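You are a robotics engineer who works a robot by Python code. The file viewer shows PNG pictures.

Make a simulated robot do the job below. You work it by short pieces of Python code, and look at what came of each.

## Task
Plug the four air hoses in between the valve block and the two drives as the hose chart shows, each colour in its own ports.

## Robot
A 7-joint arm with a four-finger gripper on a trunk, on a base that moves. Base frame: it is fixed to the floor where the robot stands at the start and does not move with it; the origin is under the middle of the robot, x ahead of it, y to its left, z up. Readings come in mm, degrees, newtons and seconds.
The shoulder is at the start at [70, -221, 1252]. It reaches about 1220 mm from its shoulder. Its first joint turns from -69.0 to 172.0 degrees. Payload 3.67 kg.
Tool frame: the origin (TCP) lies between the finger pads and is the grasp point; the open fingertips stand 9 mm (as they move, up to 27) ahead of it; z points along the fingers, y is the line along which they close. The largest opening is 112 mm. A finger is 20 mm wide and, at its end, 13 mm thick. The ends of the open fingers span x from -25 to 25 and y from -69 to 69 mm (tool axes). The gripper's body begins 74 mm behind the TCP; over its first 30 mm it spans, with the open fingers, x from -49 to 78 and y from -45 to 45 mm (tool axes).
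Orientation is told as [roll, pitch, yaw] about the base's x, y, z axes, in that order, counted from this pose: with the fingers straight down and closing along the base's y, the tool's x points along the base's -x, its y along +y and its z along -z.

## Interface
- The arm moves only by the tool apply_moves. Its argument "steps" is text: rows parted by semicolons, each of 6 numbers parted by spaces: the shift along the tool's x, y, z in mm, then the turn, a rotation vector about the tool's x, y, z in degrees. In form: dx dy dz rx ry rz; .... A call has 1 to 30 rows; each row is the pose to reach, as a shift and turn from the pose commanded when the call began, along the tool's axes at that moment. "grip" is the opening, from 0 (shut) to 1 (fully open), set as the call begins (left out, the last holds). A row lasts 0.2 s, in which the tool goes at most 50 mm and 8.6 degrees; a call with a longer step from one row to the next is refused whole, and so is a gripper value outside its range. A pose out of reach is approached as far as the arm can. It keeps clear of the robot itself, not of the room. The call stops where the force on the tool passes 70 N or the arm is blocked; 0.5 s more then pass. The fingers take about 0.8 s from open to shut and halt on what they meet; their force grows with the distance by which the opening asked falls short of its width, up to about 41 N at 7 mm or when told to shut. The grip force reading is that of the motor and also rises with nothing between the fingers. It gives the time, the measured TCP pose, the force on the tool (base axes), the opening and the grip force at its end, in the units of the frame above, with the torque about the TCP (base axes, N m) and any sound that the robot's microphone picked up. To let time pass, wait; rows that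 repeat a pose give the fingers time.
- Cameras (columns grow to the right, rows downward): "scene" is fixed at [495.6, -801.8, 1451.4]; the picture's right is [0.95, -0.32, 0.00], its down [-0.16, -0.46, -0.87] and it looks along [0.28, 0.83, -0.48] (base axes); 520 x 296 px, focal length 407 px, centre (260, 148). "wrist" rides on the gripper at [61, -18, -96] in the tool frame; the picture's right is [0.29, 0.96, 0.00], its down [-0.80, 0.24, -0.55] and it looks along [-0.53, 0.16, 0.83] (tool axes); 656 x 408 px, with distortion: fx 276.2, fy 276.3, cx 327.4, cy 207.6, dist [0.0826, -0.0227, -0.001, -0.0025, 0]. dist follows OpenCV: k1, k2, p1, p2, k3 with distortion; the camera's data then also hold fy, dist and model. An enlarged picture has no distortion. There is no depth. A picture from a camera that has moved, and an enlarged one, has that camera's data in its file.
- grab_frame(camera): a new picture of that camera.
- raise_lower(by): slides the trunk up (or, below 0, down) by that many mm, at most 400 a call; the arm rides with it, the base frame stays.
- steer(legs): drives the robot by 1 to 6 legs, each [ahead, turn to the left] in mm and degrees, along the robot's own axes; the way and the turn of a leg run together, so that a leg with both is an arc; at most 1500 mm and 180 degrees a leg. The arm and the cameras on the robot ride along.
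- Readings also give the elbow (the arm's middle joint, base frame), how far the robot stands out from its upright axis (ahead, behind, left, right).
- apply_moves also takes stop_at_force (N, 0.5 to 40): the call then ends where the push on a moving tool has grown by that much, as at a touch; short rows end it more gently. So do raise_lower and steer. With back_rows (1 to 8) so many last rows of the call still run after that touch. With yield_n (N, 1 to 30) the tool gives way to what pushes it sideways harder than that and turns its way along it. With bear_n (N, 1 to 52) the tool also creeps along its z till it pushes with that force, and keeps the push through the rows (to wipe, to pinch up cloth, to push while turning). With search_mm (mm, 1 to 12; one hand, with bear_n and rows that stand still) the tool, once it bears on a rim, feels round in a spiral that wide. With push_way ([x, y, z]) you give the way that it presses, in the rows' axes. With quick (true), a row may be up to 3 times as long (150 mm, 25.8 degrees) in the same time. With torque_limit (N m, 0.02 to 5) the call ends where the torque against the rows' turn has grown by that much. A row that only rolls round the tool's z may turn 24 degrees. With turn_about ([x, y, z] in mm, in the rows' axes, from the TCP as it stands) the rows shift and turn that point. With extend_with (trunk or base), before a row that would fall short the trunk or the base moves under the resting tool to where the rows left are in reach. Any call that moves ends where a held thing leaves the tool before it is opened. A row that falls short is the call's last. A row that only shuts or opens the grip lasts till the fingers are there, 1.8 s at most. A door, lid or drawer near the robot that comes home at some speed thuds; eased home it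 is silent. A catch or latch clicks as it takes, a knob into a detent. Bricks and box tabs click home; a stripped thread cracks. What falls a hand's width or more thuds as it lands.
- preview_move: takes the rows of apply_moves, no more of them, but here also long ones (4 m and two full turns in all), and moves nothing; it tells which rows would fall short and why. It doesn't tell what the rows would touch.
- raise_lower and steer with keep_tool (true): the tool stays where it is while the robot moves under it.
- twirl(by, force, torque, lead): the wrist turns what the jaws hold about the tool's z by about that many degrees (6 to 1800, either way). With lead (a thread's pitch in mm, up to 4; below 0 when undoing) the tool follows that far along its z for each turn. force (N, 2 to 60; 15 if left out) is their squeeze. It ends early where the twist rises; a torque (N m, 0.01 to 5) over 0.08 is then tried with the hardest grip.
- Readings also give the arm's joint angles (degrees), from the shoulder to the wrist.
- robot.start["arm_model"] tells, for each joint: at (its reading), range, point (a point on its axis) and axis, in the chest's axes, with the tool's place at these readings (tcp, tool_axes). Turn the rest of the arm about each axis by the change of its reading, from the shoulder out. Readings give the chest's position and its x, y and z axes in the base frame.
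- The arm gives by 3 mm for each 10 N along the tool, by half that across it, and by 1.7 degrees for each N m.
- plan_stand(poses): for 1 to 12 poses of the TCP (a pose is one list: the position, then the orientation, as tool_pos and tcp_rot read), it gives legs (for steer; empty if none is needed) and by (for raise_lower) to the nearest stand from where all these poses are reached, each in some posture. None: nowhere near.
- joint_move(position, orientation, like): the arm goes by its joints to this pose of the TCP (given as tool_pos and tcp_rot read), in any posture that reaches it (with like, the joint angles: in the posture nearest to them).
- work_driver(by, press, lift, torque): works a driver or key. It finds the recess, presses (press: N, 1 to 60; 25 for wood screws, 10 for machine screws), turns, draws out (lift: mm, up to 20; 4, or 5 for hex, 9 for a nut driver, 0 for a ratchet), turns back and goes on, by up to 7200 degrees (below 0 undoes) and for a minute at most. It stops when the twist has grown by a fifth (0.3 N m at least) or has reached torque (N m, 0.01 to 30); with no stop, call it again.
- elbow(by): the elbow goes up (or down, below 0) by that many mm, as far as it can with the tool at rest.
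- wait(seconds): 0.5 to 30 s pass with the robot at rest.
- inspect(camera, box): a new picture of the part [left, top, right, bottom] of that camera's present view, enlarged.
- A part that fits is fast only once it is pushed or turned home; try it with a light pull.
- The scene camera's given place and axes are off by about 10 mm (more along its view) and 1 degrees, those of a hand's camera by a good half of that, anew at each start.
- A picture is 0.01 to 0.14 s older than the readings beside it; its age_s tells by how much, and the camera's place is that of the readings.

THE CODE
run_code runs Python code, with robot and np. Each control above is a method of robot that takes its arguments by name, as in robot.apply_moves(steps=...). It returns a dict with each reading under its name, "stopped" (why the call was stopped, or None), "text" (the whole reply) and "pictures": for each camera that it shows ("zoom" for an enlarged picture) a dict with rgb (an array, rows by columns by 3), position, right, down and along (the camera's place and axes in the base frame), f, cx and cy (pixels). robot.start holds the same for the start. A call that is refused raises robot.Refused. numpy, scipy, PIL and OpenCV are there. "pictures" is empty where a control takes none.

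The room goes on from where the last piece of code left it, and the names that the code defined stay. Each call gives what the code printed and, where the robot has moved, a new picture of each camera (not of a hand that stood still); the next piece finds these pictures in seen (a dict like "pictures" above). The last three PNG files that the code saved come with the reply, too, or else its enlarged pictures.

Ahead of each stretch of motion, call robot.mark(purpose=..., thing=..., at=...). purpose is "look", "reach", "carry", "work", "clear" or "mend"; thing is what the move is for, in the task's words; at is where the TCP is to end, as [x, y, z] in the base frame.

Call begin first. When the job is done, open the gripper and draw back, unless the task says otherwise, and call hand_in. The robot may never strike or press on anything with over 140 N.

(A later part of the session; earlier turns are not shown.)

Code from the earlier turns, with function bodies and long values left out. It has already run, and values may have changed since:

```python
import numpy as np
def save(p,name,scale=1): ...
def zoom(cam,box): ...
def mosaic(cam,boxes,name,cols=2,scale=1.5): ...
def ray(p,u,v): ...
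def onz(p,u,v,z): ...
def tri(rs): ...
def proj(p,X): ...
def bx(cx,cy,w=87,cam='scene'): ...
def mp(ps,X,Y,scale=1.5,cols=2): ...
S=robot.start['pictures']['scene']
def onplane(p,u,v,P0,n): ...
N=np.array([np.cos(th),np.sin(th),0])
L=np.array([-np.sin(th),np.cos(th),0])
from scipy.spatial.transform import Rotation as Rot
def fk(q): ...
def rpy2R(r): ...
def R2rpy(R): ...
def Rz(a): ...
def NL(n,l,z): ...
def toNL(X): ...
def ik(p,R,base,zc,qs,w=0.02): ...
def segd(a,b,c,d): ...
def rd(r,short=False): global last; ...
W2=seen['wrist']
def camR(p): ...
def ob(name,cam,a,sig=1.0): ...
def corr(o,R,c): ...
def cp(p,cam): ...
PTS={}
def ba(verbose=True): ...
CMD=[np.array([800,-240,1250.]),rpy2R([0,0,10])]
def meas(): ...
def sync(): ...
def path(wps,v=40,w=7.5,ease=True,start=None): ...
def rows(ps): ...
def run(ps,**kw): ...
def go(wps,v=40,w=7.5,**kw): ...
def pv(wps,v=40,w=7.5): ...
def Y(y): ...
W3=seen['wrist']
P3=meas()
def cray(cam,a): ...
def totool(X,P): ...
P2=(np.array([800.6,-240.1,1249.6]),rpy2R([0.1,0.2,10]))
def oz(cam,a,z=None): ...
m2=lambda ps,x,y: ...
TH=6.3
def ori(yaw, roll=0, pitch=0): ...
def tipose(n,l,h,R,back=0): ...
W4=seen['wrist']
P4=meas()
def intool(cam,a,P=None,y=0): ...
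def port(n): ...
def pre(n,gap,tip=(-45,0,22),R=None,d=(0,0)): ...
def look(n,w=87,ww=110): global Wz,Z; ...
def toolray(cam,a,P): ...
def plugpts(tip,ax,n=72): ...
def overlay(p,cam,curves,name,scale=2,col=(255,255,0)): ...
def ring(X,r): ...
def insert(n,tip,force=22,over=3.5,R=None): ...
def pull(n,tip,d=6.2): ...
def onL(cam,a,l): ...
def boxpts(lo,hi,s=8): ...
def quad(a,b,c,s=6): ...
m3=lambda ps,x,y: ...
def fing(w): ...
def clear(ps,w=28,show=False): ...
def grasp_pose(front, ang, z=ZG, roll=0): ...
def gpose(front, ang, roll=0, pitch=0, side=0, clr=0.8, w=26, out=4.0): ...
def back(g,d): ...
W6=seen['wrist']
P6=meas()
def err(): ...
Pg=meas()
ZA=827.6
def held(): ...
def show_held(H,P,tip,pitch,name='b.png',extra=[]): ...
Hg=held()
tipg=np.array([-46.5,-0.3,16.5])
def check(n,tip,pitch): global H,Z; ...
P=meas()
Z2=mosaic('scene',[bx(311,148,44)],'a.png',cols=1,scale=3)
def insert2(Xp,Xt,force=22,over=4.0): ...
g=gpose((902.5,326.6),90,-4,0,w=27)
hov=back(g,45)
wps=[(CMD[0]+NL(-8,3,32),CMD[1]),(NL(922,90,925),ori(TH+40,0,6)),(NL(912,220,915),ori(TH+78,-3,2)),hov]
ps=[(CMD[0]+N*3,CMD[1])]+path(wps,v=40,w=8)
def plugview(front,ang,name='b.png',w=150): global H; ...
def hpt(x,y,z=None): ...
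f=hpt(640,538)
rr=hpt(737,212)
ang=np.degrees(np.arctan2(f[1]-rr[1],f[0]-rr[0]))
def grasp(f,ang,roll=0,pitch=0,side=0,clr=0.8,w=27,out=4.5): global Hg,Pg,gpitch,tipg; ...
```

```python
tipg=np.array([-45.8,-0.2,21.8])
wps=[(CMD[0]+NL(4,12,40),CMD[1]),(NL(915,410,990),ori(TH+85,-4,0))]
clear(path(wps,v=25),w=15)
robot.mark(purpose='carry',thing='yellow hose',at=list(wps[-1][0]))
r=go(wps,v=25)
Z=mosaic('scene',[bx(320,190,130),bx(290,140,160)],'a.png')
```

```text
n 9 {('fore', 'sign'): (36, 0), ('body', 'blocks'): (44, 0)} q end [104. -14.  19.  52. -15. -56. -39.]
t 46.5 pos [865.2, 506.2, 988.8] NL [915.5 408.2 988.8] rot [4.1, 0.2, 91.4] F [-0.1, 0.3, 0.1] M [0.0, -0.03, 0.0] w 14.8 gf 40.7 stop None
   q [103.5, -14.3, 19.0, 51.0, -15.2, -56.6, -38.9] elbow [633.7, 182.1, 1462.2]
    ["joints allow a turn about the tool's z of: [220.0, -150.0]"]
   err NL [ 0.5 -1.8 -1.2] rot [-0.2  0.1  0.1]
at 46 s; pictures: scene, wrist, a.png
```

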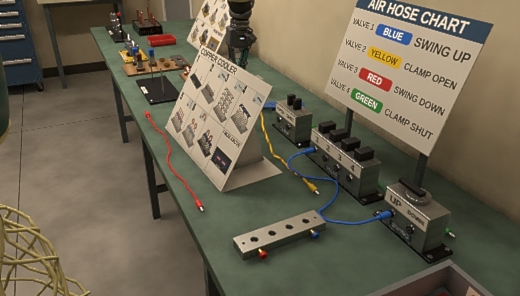

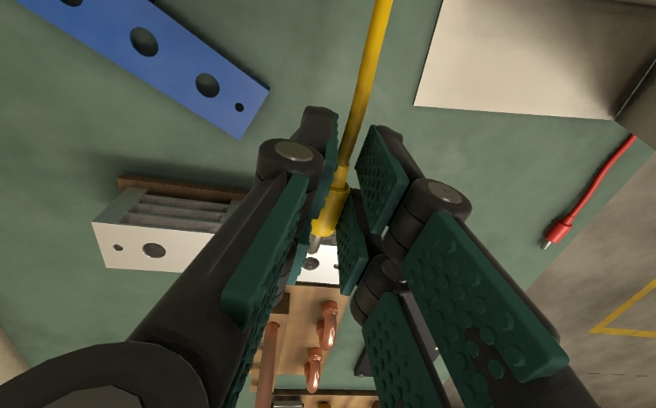

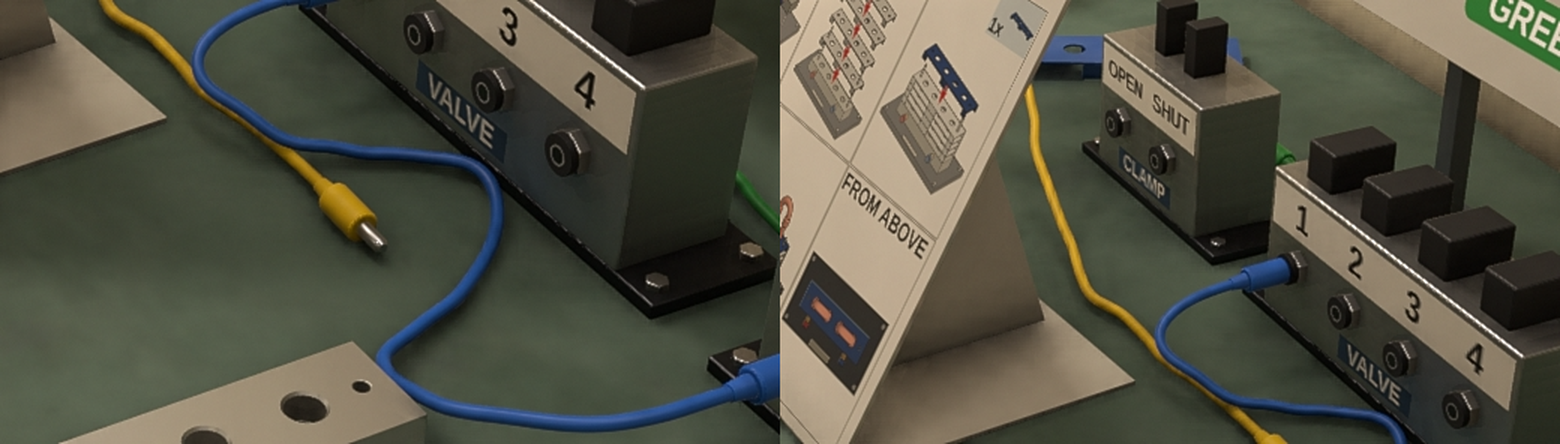

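```python
Rin=ori(TH,0,0)
tgt=pre('CO',9,tipg,Rin);print(toNL(tgt[0]))
wps=[(NL(915,310,925),ori(TH+42,-2,0)),(NL(912,230,897),ori(TH+8,0,0)),tgt]
ps=path(wps,v=28,w=7.5);clear(ps,w=15)
robot.mark(purpose='carry',thing='yellow hose',at=list(pre('CO',-16,tipg,Rin)[0]))
r=run(ps)
def check(n,tip,pitch):
    global H,Z,Z2,P
    P=meas();H=zoom('wrist',bx(325,228,190,'wrist'))
    show_held(H,P,tip,pitch,extra=[ring(PTS[n],4.2),ring(PTS[n],9.5)])
    u=proj(cp(S,'scene'),PTS[n]-10*N)
    Z2=mosaic('scene',[bx(u[0],u[1],44),bx(320,170,220)],'a.png',scale=1.5)
    X=P[0]+P[1]@np.array(tip)
    print('tip rel port',toNL(X-PTS[n]),'port px',proj(cp(H,'wrist'),PTS[n])*2,proj(cp(Z2[0],'scene'),PTS[n])*1.5,'tip px',proj(cp(H,'wrist'),X)*2,proj(cp(Z2[0],'scene'),X)*1.5)
check('CO',tipg,0)
```

```text
[915.5 202.8 891.1]
n 13 {('body', 'sign'): (33, 12), ('fing', 'ports'): (34, 12), ('fing', 'blocks'): (38, 8), ('body', 'blocks'): (42, 12)} q end [108. -13.  -1.  76.   9. -32.  23.]
t 49.5 pos [887.2, 301.9, 891.1] NL [915.  202.7 891.1] rot [0.1, 0.0, 6.3] F [-1.0, 0.2, 0.8] M [0.01, -0.02, 0.02] w 15.3 gf 41.0 stop None
   q [107.9, -12.5, -0.3, 76.2, 7.9, -31.5, 23.6] elbow [644.7, 156.9, 1502.9]
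    ["joints allow a turn about the tool's z of: [170.0, -240.0]"]
   err NL [-0.5 -0.1  0. ] rot [0.1  0.01 0.  ]
tip rel port [-9.53 -0.04 -0.  ] port px [528.01 683.53] [438.53 211.89] tip px [558.98 596.  ] [392.46 221.29]
at 49 s; pictures: scene, wrist, b.png, a.png
```

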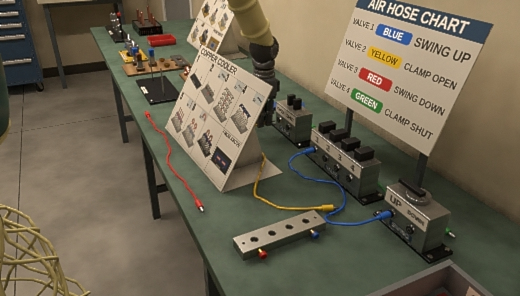

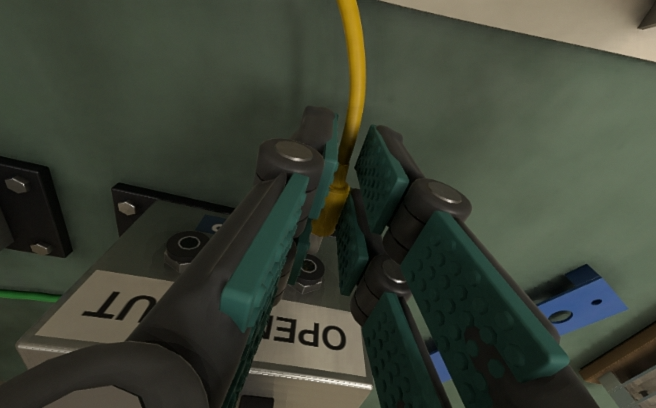

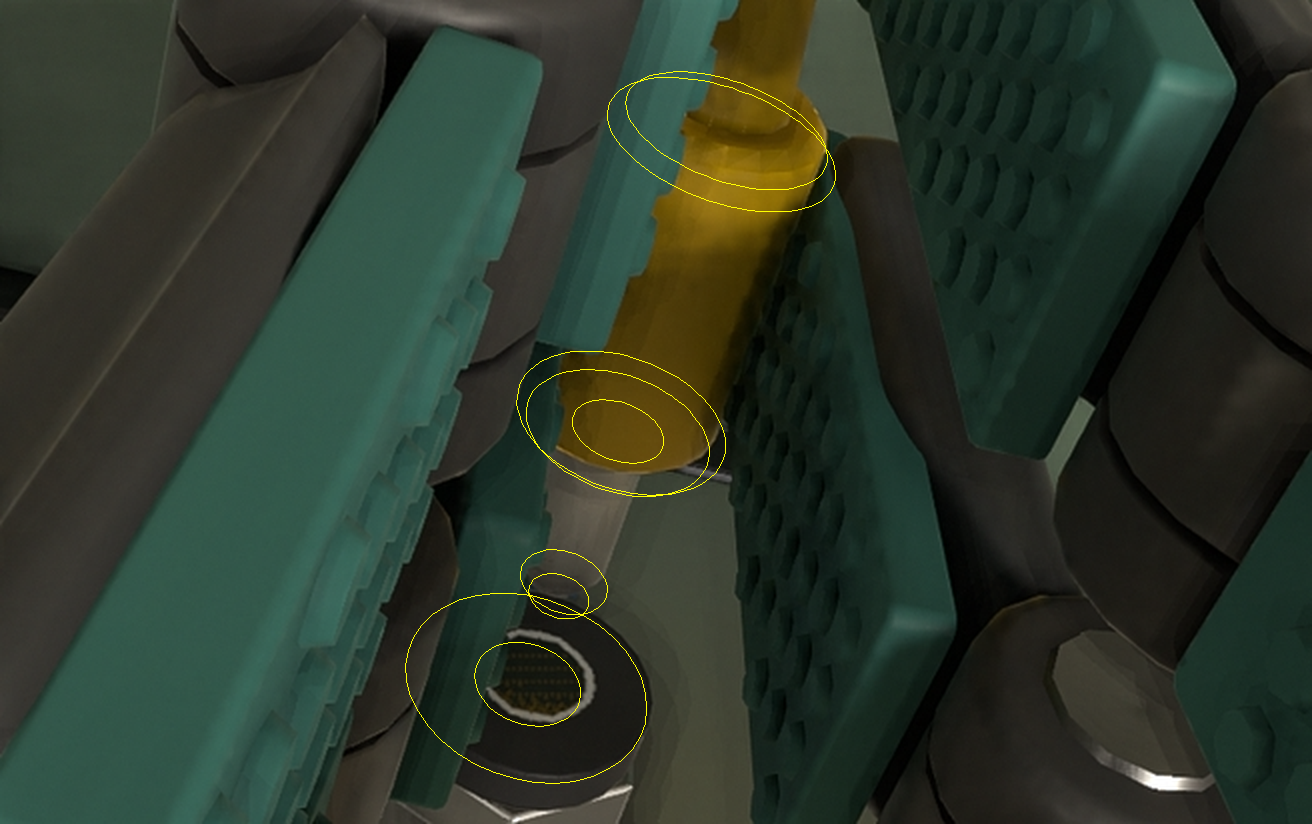

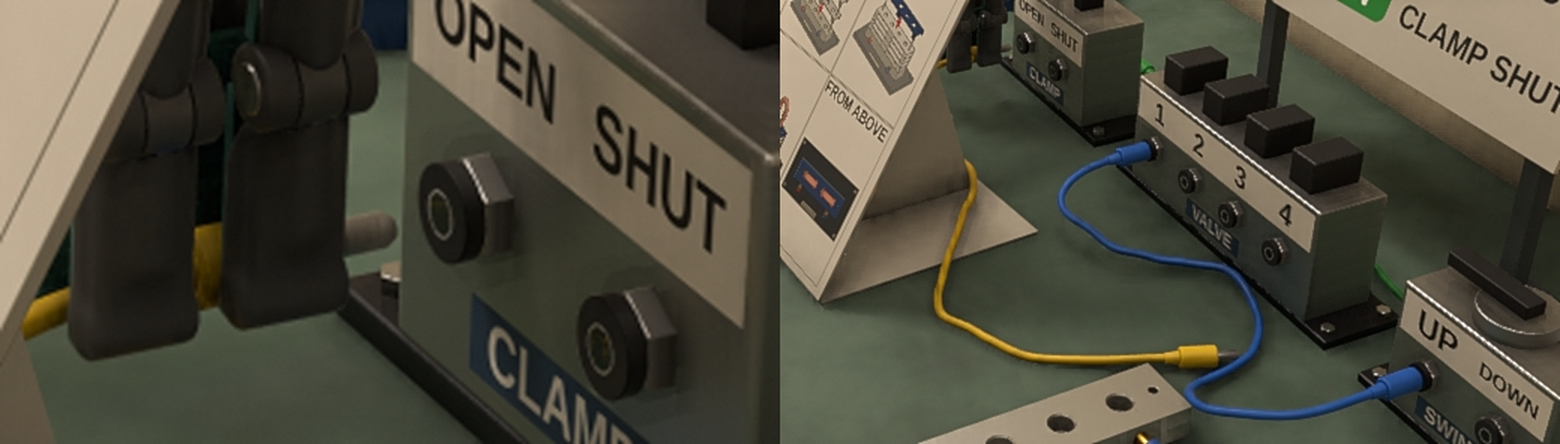

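```python
def offs(n,pw,ps,tw,ts):
    Xp,e1=tri([cray('wrist',(H,pw[0]/2,pw[1]/2)),cray('scene',mp(Z2,*ps))])
    Xt,e2=tri([cray('wrist',(H,tw[0]/2,tw[1]/2)),cray('scene',mp(Z2,*ts))])
    print('port',toNL(Xp),'tip',toNL(Xt),'diff',toNL(Xp-Xt),e1[0],e2[0],'tool',totool(Xt,P)); return Xp,Xt
Xp,Xt=offs('CO',(540,675),(440,213),(566,581),(388,230))
TIP=totool(Xt,P)
show_held(H,P,TIP,0,extra=[ring(Xp,4.2),ring(Xp,9.5)])
```

```text
port [970.84 203.53 868.2 ] tip [960.32 202.96 867.66] diff [10.52  0.57  0.55] 0.40903945387149054 0.264058130933293 tool [-45.35   0.2   23.45]
at 49 s; pictures: b.png
```

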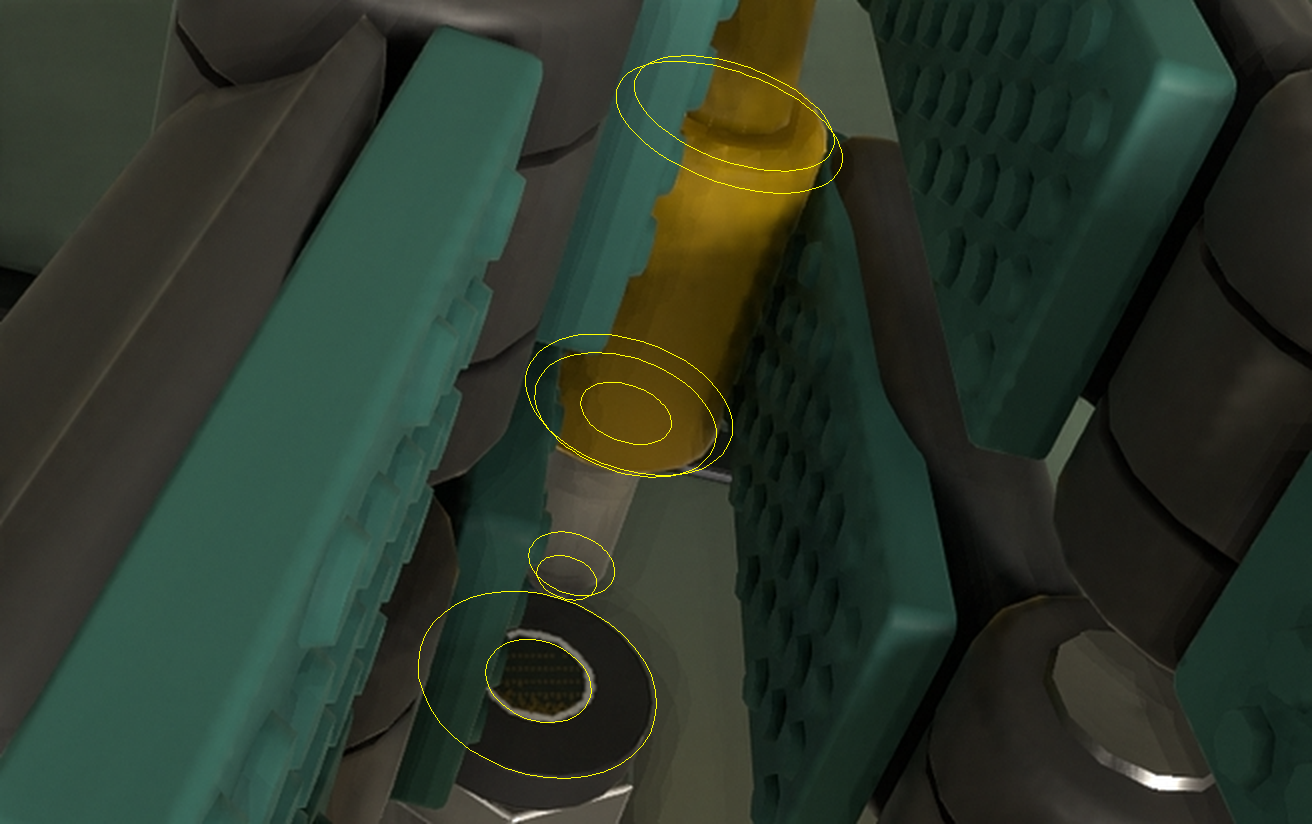

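```python
ob('CO','wrist',(H,540/2,675/2),sig=2.5);ob('CO','scene',mp(Z2,440,213),sig=2);ob('CS','scene',mp(Z2,601,348),sig=2)
Wc=mosaic('wrist',[bx(188,245,110,'wrist')],'c.png',cols=1,scale=1.2)
robot.mark(purpose='work',thing='yellow hose',at=list(CMD[0]+N*26))
r=insert2(Xp+L*0.3,Xt,over=4.5)
print(toNL(meas()[0]+meas()[1]@TIP-Xp))
if 'snap' in r['text'] and not r['stopped']: r=pull('CO',TIP,d=7.0)
Z=mosaic('scene',[bx(278,120,60),bx(315,205,100)],'a.png')
Hh=held();save(Hh,'b.png',1.2)
```

```text
to port [10.52  0.87  0.55]
t 51.5 pos [914.8, 304.5, 891.1] NL [942.7 202.3 891.1] rot [0.0, 0.5, 6.6] F [-12.7, 0.8, 2.5] M [0.02, 0.19, 0.12] w 14.9 gf 40.7 stop None
   q [105.9, -11.5, -1.0, 70.9, 7.4, -35.2, 23.0] elbow [657.6, 150.4, 1484.6]
    ["joints allow a turn about the tool's z of: [170.0, -230.0]", 'heard: snap']
   err NL [-2.8 -1.4 -0.5] rot [-0.06  0.5   0.3 ]
[16.99 -0.82 -0.94]
t 52.4 pos [914.5, 304.5, 890.7] NL [942.4 202.3 890.7] rot [0.1, -0.1, 6.5] F [4.6, 2.0, -0.5] M [0.04, -0.06, 0.1] w 14.9 gf 41.1 stop None
   q [106.2, -11.7, -1.0, 71.6, 7.4, -34.2, 23.2] elbow [653.9, 152.4, 1486.5]
    ["joints allow a turn about the tool's z of: [170.0, -240.0]"]
   err NL [ 3.9 -1.4 -0.9] rot [ 0.11 -0.09  0.2 ]
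tip rel port [17.48  0.11 -1.97] F [ 4.79  1.48 -0.5 ]
at 52 s; pictures: scene, wrist, c.png, a.png, b.png
```

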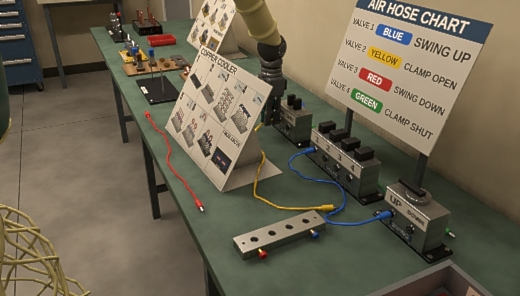

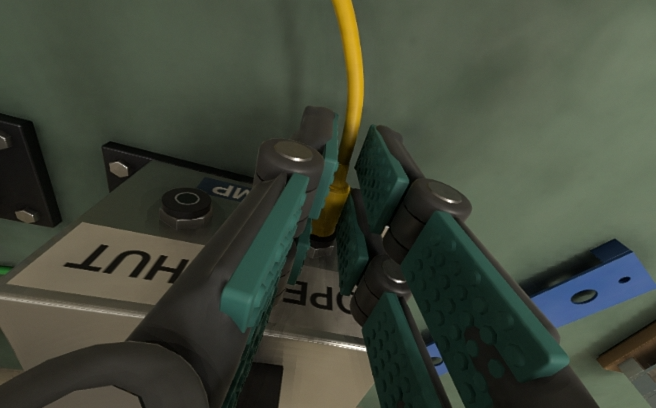

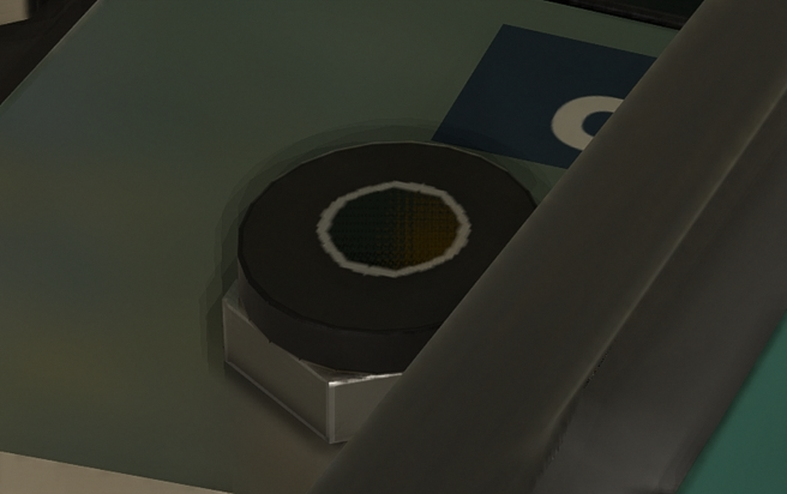

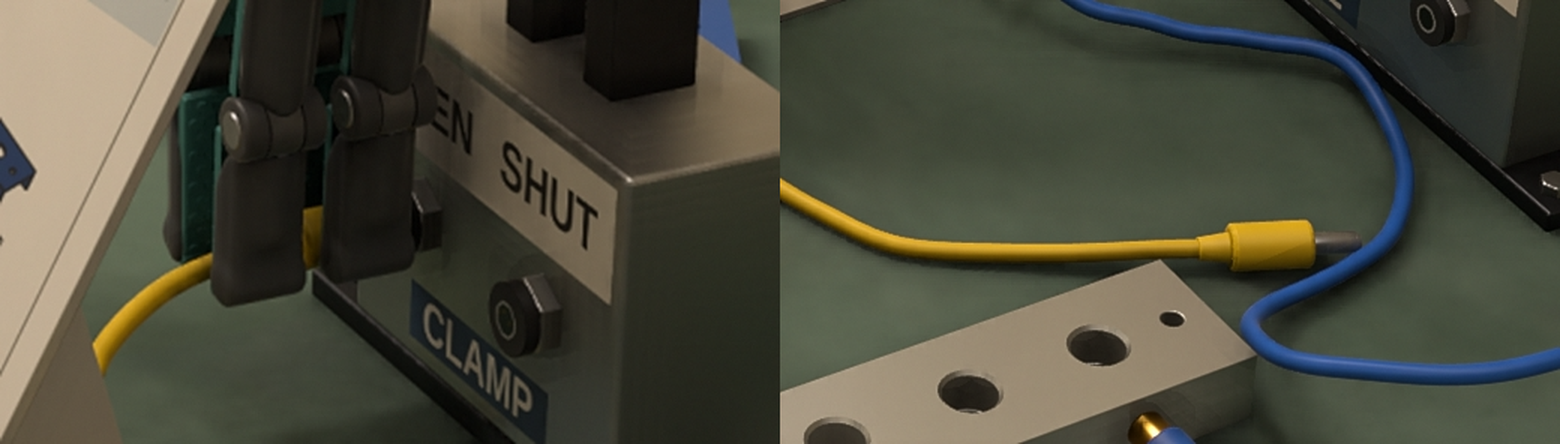

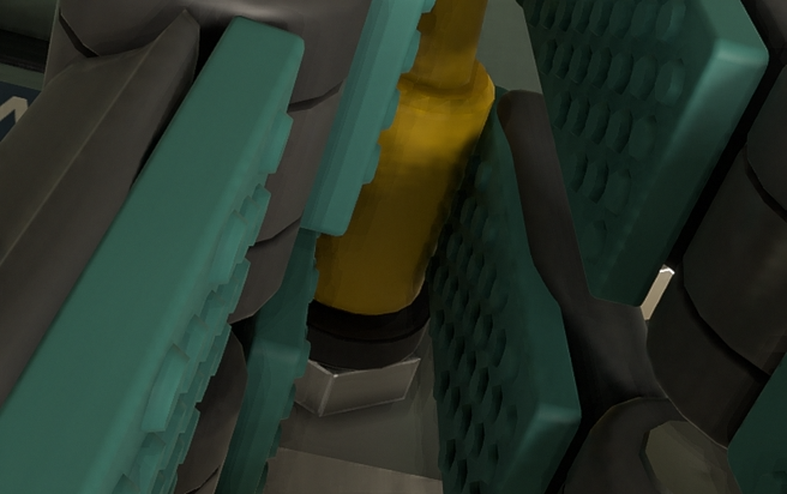

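```python
ob('CS','wrist',mp(Wc,394,229,scale=1.2,cols=1),sig=4);ba(False)
for n in ['CO','CS','V1','V2','V3','V4','SD']: print(n,port(n))
f=toNL(oz('scene',mp(Z,1311,244),ZA));rr=toNL(oz('scene',mp(Z,1233,247),ZA));tp=toNL(oz('scene',mp(Z,1360,241),ZA));print(f,rr,tp)
ang=np.degrees(np.arctan2(tp[1]-rr[1],tp[0]-rr[0]));print(ang)
a=np.array([np.cos(np.radians(ang)),np.sin(np.radians(ang))]);b=np.array([-a[1],a[0]])
for n,xy,z in [('blue',(1395,220),823),('blue',(1360,258),823),('blue',(1310,287),823),('blue',(1310,287),833),('blue',(1262,310),823),('blue',(1262,310),835),('blue',(1252,335),835),('barC1',(1160,260),843),('barC2',(1256,355),843),('yel',(1100,251),823),('yel',(920,248),823)]:
    X=toNL(oz('scene',mp(Z,*xy),z));d=X[:2]-f[:2];print(n,X.round(0),'along',round(d@a),'side',round(d@b))
```

```text
cal {'scene': array([-7.85,  1.08,  5.24, -0.9 ,  0.63, -0.47]), 'wrist': array([-3.02, -0.03, 13.46, -0.26, -0.3 ,  0.04])} sd [1.   0.97 1.03 0.05 0.05 0.05 0.25 0.33 0.6  0.03 0.03 0.04] rms 0.5856061580354426
CO [970.46 203.47 868.79]
CS [971.06 143.28 868.96]
V1 [972.96 -10.31 868.82]
V2 [973.1  -64.8  869.41]
V3 [ 973.47 -118.99  869.89]
V4 [ 973.87 -173.04  870.11]
SD [ 975.49 -386.76  870.45]
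[ 906.9  -212.41  827.6 ] [ 883.72 -203.47  827.6 ] [ 921.82 -217.57  827.6 ]
-20.305977861475096
blue [ 942. -209.  823.] along 32 side 16
blue [ 921. -220.  823.] along 16 side -2
blue [ 898. -225.  823.] along -4 side -15
blue [ 890. -235.  833.] along -8 side -27
blue [ 878. -229.  823.] along -21 side -25
blue [ 869. -240.  835.] along -26 side -39
blue [ 860. -249.  835.] along -31 side -51
barC1 [ 848. -215.  843.] along -54 side -23
barC2 [ 850. -265.  843.] along -35 side -69
yel [ 848. -183.  823.] along -65 side 7
yel [ 797. -158.  823.] along -122 side 13
at 52 s; pictures: none, as the robot has not moved
```

```python
g=gpose(f,-24,0,8,side=2,w=23);hov=back(g,55)
wps=[(CMD[0]+NL(-8,-3,36),CMD[1]),(NL(930,0,935),ori(TH-5,0,4)),(NL(905,-150,920),ori(TH-19,0,7)),hov]
ps=[(CMD[0]+N*3,CMD[1])]+path(wps,v=42,w=8)
clear(ps,w=24)
robot.mark(purpose='reach',thing='yellow hose',at=list(g[0]))
r=run(ps,grip=24/112)
plugview(f,ang,w=230)
Z=mosaic('scene',[bx(325,205,87),bx(280,125,87)],'a.png')
```

```text
n 13 {('fing', 'ports'): (8, 0), ('fing', 'blocks'): (18, 0), ('body', 'blocks'): (25, 0), ('body', 'sign'): (26, 6), ('fing', 'bar'): (39, 12)} q end [115.  19. -10.  93.   8. -29.  14.]
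t 55.6 pos [908.8, -103.6, 905.5] NL [ 891.9 -202.7  905.5] rot [0.1, 8.0, -17.9] F [0.7, -0.5, 0.3] M [-0.04, 0.02, -0.02] w 24.4 gf 0.0 stop None
   q [115.6, 18.9, -9.9, 93.1, 8.4, -28.8, 13.7] elbow [730.1, -123.2, 1560.0]
    ["joints allow a turn about the tool's z of: [200.0, -240.0]"]
   err NL [0.9 0.4 0.2] rot [ 0.09 -0.03 -0.21]
at 56 s; pictures: scene, wrist, b.png, a.png
```

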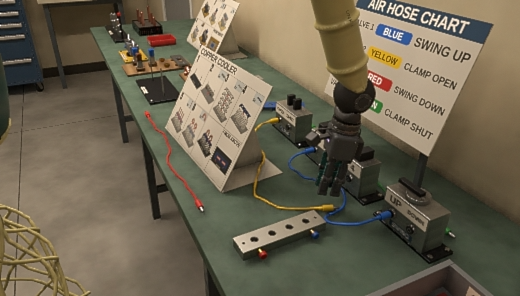

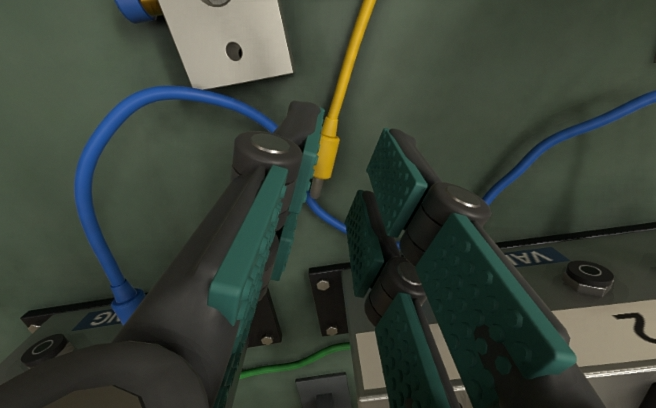

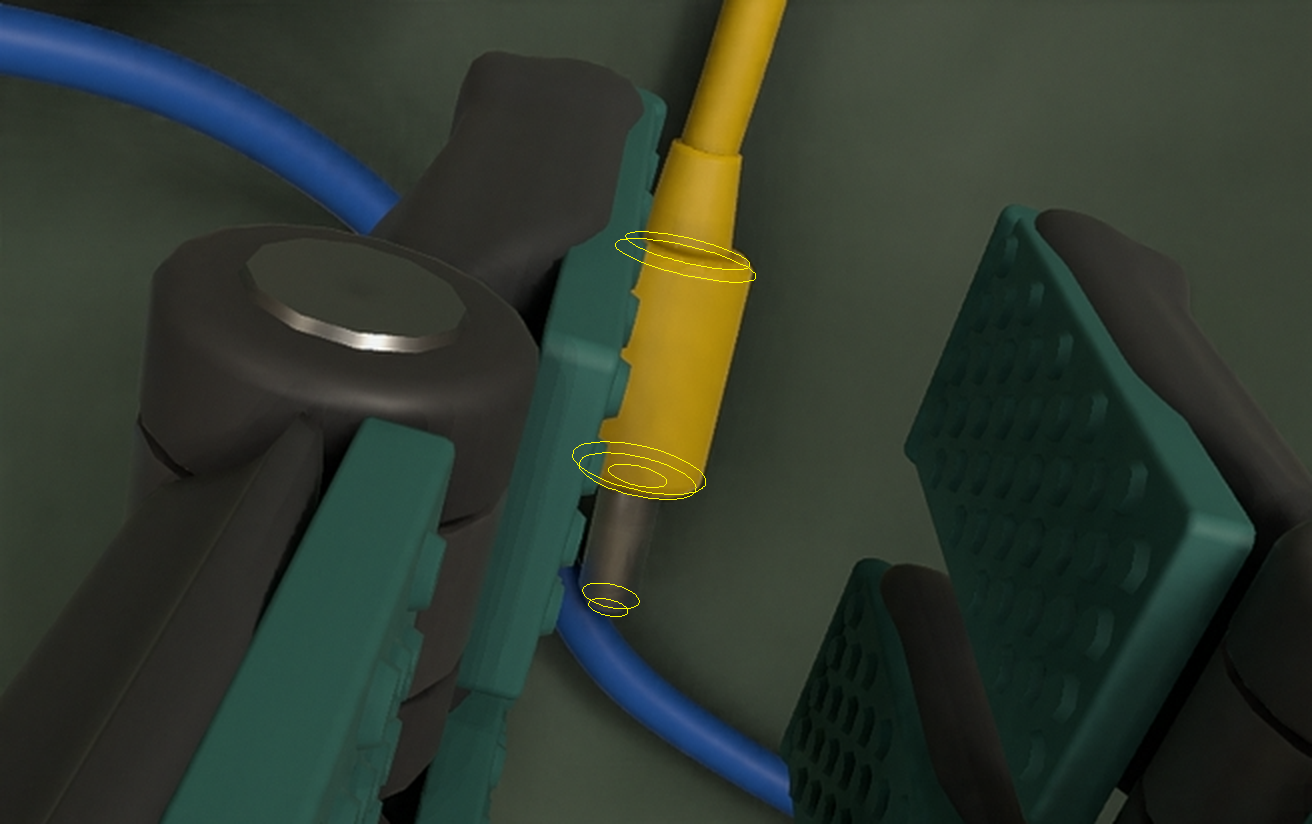

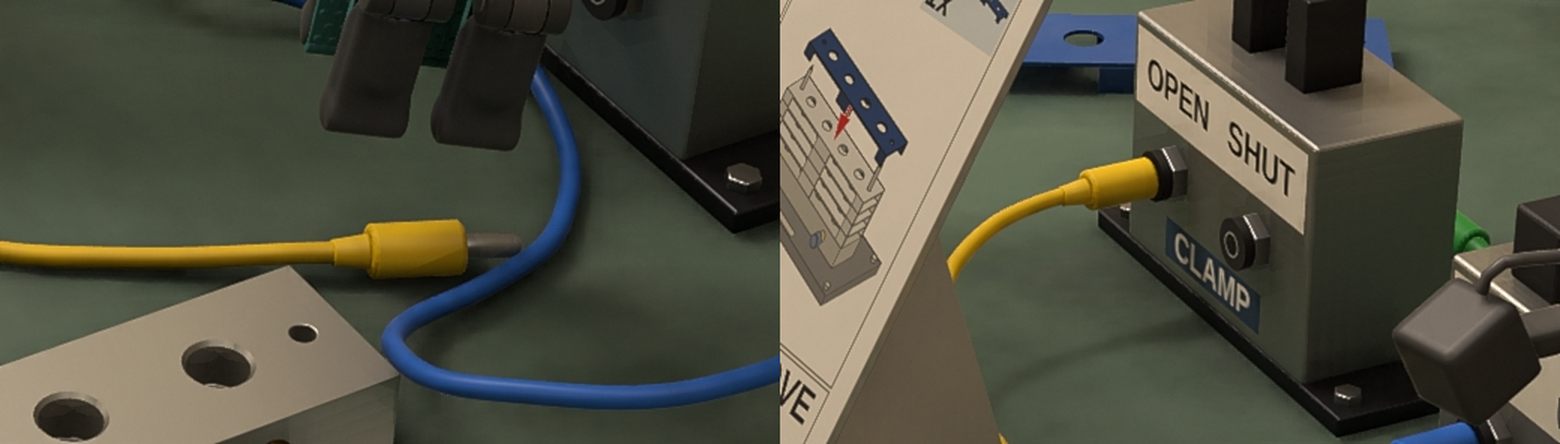

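```python
Wn=seen['wrist']
def curve3d(wpts,Wp,spts,Sps):
    sp=np.array(spts,float);t=np.linspace(0,len(sp)-1,300);sp=np.c_[np.interp(t,range(len(sp)),sp[:,0]),np.interp(t,range(len(sp)),sp[:,1])]
    SR=[cray('scene',mp(Sps,*x)) for x in sp];out=[]
    for w in wpts:
        wr=cray('wrist',(Wp,*w));c=[tri([wr,s]) for s in SR];c=[k for k in c if 815<k[0][2]<900]
        X,e=min(c,key=lambda k:k[1][0]);out.append((toNL(X),e[0]))
    return out
for X,e in curve3d([(325,219),(311,205),(277,131),(250,112),(225,101),(190,94),(160,93)],Wn,[(570,180),(560,225),(530,257),(490,285),(450,302),(415,317),(393,345),(410,370),(450,382)],Z):
    d=X[:2]-f[:2];print(X.round(1),round(e,1),'along',round(d@a),'side',round(d@b))
for w in [(293,72),(192,88)]:
    X=toNL(oz('wrist',(Wn,*w),843));d=X[:2]-f[:2];print('bar',X,round(d@a),round(d@b))
print(hpt(641,471),hpt(688,254))
```

```text
[ 938.8 -213.5  827.5] 0.0 along 30 side 10
[ 926.5 -221.3  828.2] 0.0 along 21 side -2
[ 876.3 -233.2  827.4] 0.0 along -21 side -30
[ 863.6 -244.3  833.9] 0.0 along -30 side -45
[ 856.3 -253.5  841.2] 0.0 along -33 side -56
[ 851.1 -267.1  846.3] 0.0 along -33 side -71
[ 849.1 -277.2  852.8] 0.0 along -32 side -81
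bar [ 847.67 -216.87  843.  ] -54 -25
bar [ 848.77 -266.53  843.  ] -36 -71
[ 906.41 -211.98  827.6 ] [ 883.63 -203.72  827.6 ]
at 56 s; pictures: none, as the robot has not moved
```

```python
f=np.array([906.4,-212.0]);ang=-20
e=err()*np.array([1,1,.5])
ga=gpose(f,-22,0,0,side=3.5,w=24,out=6.5,clr=14);ga=(ga[0]-e,ga[1])
gb=gpose(f,-22,0,0,side=6.5,w=24,out=6.5,clr=0.5);gb=(gb[0]-e,gb[1])
gc=(gb[0]+[0,0,4],gb[1])
ps=path([ga],v=16,w=6)[:-1]+[ga,gc,gb]
clear(ps,w=24)
r=run(ps)
if abs(r['ft_force'][2])<4 and np.linalg.norm(r['ft_force'][:2])<4 and not r['stopped']:
    r=run([tuple(CMD)]*2,grip=0)
Pg=meas();Hg=held()
ft=totool(NL(f[0],f[1],ZA),Pg);tipg=np.array([ft[0]-16.3,0,ft[2]+0.5]);print(ft)
show_held(Hg,Pg,tipg,0)
Z=mosaic('scene',[bx(325,205,87)],'a.png',cols=1,scale=2)
```

```text
n 7 {('fing', 'bar'): (2, 4)} q end [111.  17.  -9.  96.   8. -14.  13.]
t 57.4 pos [895.5, -97.1, 850.0] NL [ 879.4 -194.8  850. ] rot [-0.6, -0.6, -15.8] F [-3.0, -0.8, 13.1] M [-0.44, -0.18, -0.1] w 24.4 gf 1.5 stop None
   q [111.2, 16.2, -9.2, 96.3, 8.5, -14.0, 14.0] elbow [738.6, -88.9, 1525.4]
    ["joints allow a turn about the tool's z of: [210.0, -250.0]"]
   err NL [ 0.7 -0.2  2.8] rot [-0.74 -0.41 -0.1 ]
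[-31.22  -5.57  22.79]
at 57 s; pictures: scene, wrist, b.png, a.png
```

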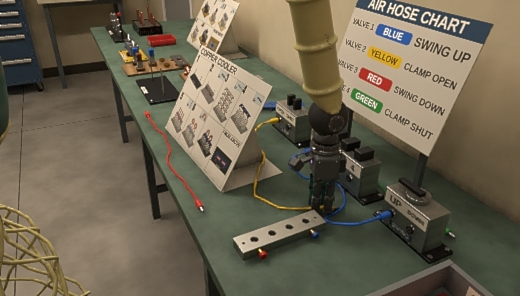

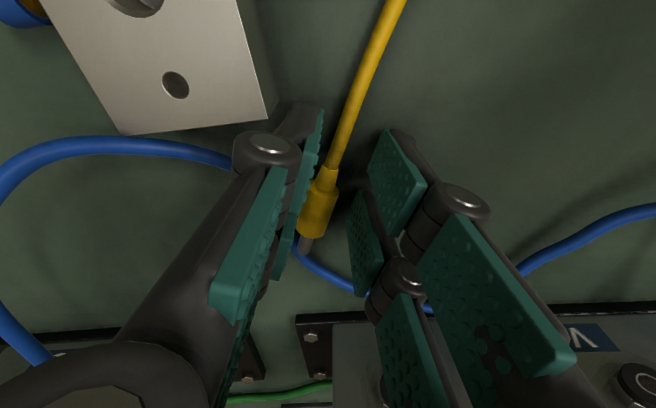

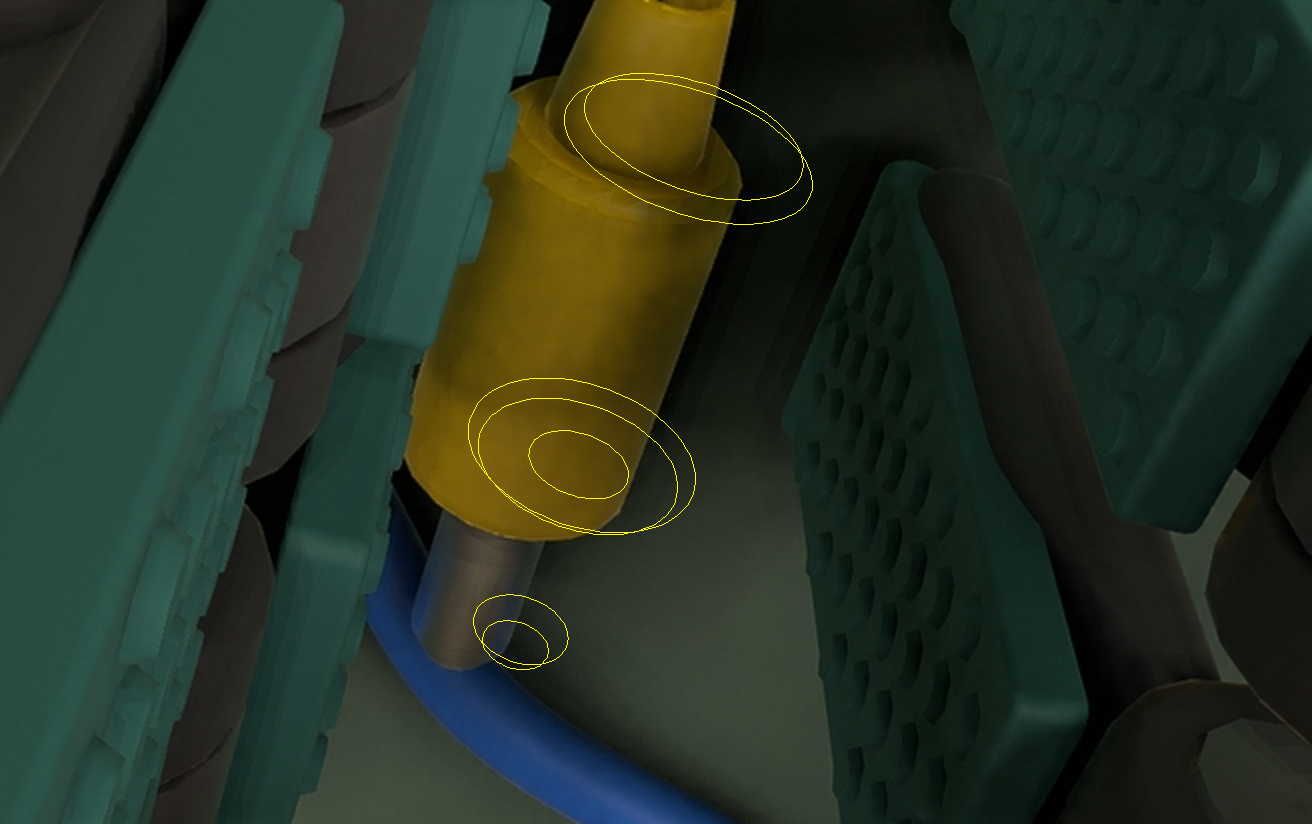

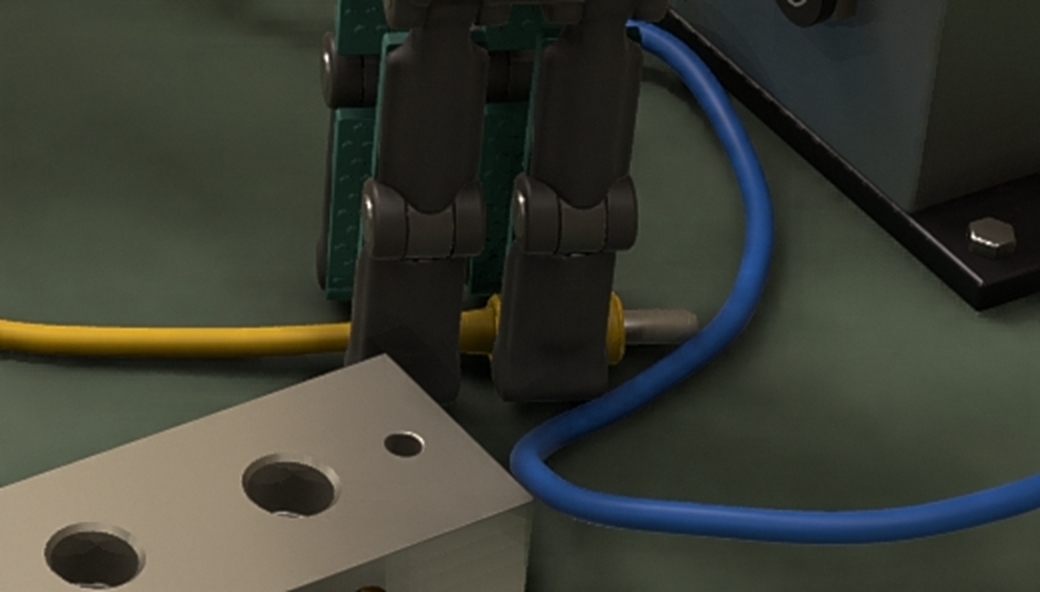

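```python
R=CMD[1];p=CMD[0];sy=R[:,1]
robot.mark(purpose='mend',thing='yellow hose',at=list(p+sy*6))
r=run([(p+[0,0,5]+sy*1,R),(p+[0,0,4.5]+sy*6,R),(p+[0,0,0.5]+sy*7,R)])
if abs(r['ft_force'][2])<4 and np.linalg.norm(r['ft_force'][:2])<4 and not r['stopped']:
    robot.mark(purpose='reach',thing='yellow hose',at=list(CMD[0]))
    r=run([tuple(CMD)]*2,grip=0)
Pg=meas();Hg=held()
ft=totool(NL(f[0],f[1],ZA),Pg);tipg=np.array([ft[0]-16.3,0,ft[2]+0.5]);print(ft)
show_held(Hg,Pg,tipg,0)
Z=mosaic('scene',[bx(325,205,87)],'a.png',cols=1,scale=2)
```

```text
t 58.4 pos [897.9, -91.5, 846.6] NL [ 882.4 -189.5  846.6] rot [0.0, 0.0, -15.8] F [-0.1, -0.2, 0.6] M [0.02, 0.0, 0.01] w 24.4 gf 0.1 stop None
   q [110.9, 16.5, -8.5, 95.5, 8.6, -14.7, 13.9] elbow [742.3, -90.3, 1523.3]
    ["joints allow a turn about the tool's z of: [200.0, -250.0]"]
   err NL [ 1.1 -1.4 -1.1] rot [ 0.   0.  -0.1]
t 59.6 pos [897.4, -91.2, 846.4] NL [ 882.  -189.1  846.4] rot [0.0, 0.0, -15.8] F [0.9, 0.2, 0.9] M [0.02, -0.05, -0.03] w 14.9 gf 40.4 stop None
   q [110.9, 16.4, -8.5, 95.6, 8.7, -14.5, 13.9] elbow [739.5, -87.6, 1524.2]
    ['mean force: [0.06, -0.01, 0.98]', "joints allow a turn about the tool's z of: [200.0, -250.0]"]
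   err NL [ 0.7 -1.  -1.3] rot [ 0.   0.  -0.1]
[-31.24 -12.    18.8 ]
at 60 s; pictures: scene, wrist, b.png, a.png
```

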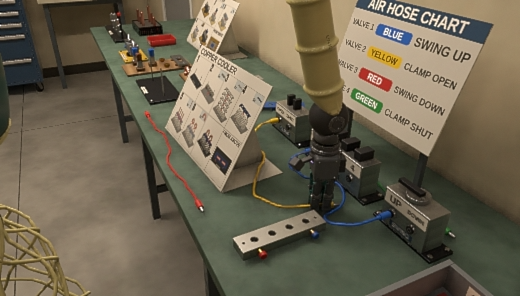

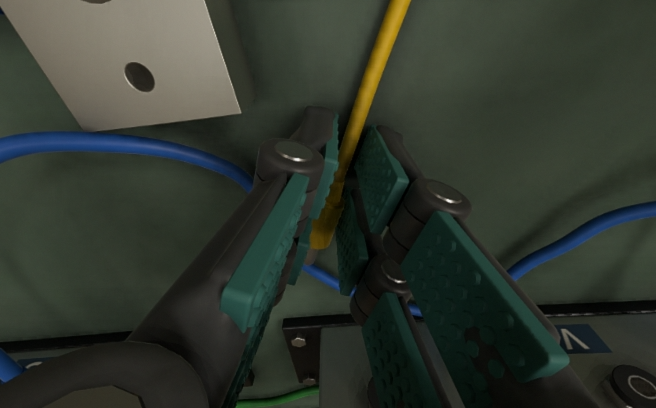

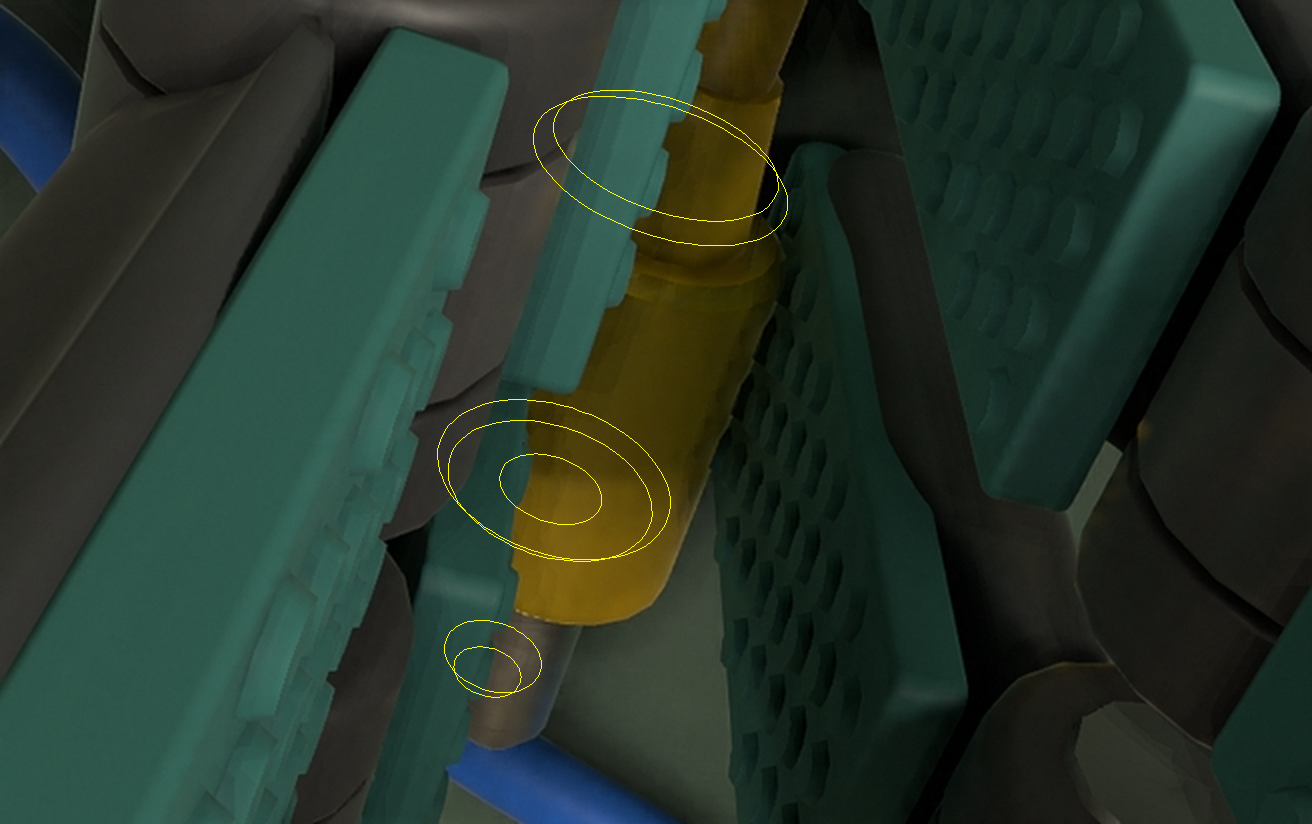

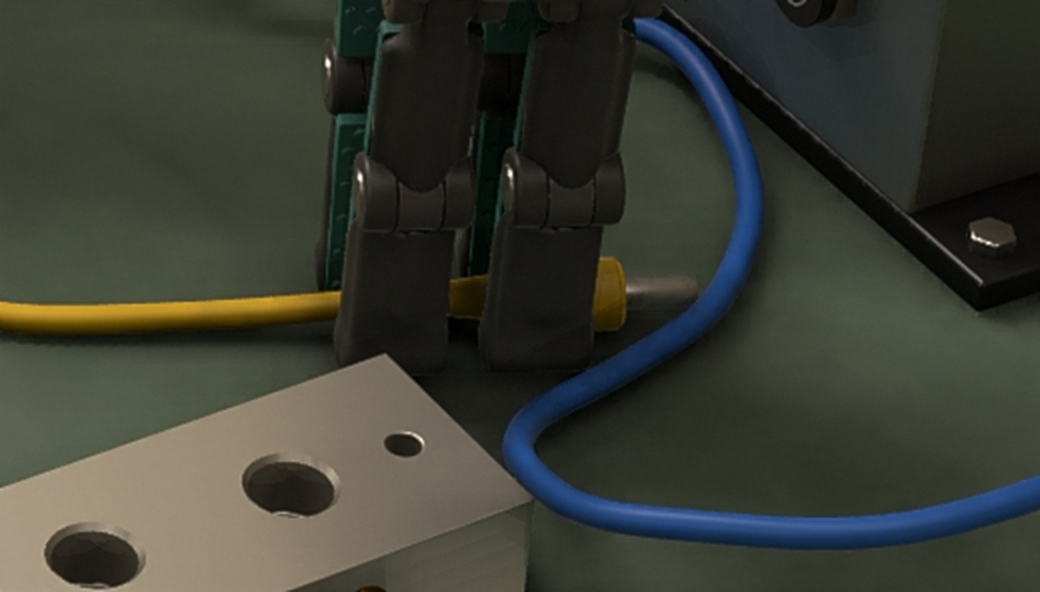

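```python
Wst=robot.start['pictures']['wrist'];Rst=rpy2R(robot.start['tcp_rot']);pst=np.array(robot.start['tool_pos'])
Ms=[(Rp.T@camR(Wp),Rp.T@(Wp['position']-pp)) for Wp,(pp,Rp) in [(Wst,(pst,Rst)),(W2,P2),(W3,P3),(W4,P4),(W6,P6)]]
for m in Ms: print(m[1])
RTC=Rot.from_matrix([m[0] for m in Ms]).mean().as_matrix();TTC=np.median([m[1] for m in Ms],axis=0)
def poseof(p):
    R=camR(p)@RTC.T; return (np.array(p['position'])-R@TTC,R)
Pg=poseof(Hg);print(Pg[0],meas()[0])
X,e=tri([cray('wrist',(Hg,505/2,728/2)),cray('scene',mp(Z,693,289,scale=2,cols=1))]);tipg=totool(X,Pg);print(toNL(X),e,tipg)
show_held(Hg,Pg,tipg,0)
```

```text
[ 59.77 -19.5  -94.9 ]
[ 60.36 -17.78 -95.52]
[ 60.39 -19.36 -94.86]
[ 59.68 -18.17 -95.89]
[ 61.03 -19.46 -94.74]
[898.5  -89.17 848.49] [897.4 -91.2 846.4]
[ 930.48 -206.55  826.96] [0.6759058820310786, 0.6759058820311807] [-51.04  -0.04  21.44]
at 60 s; pictures: b.png
```

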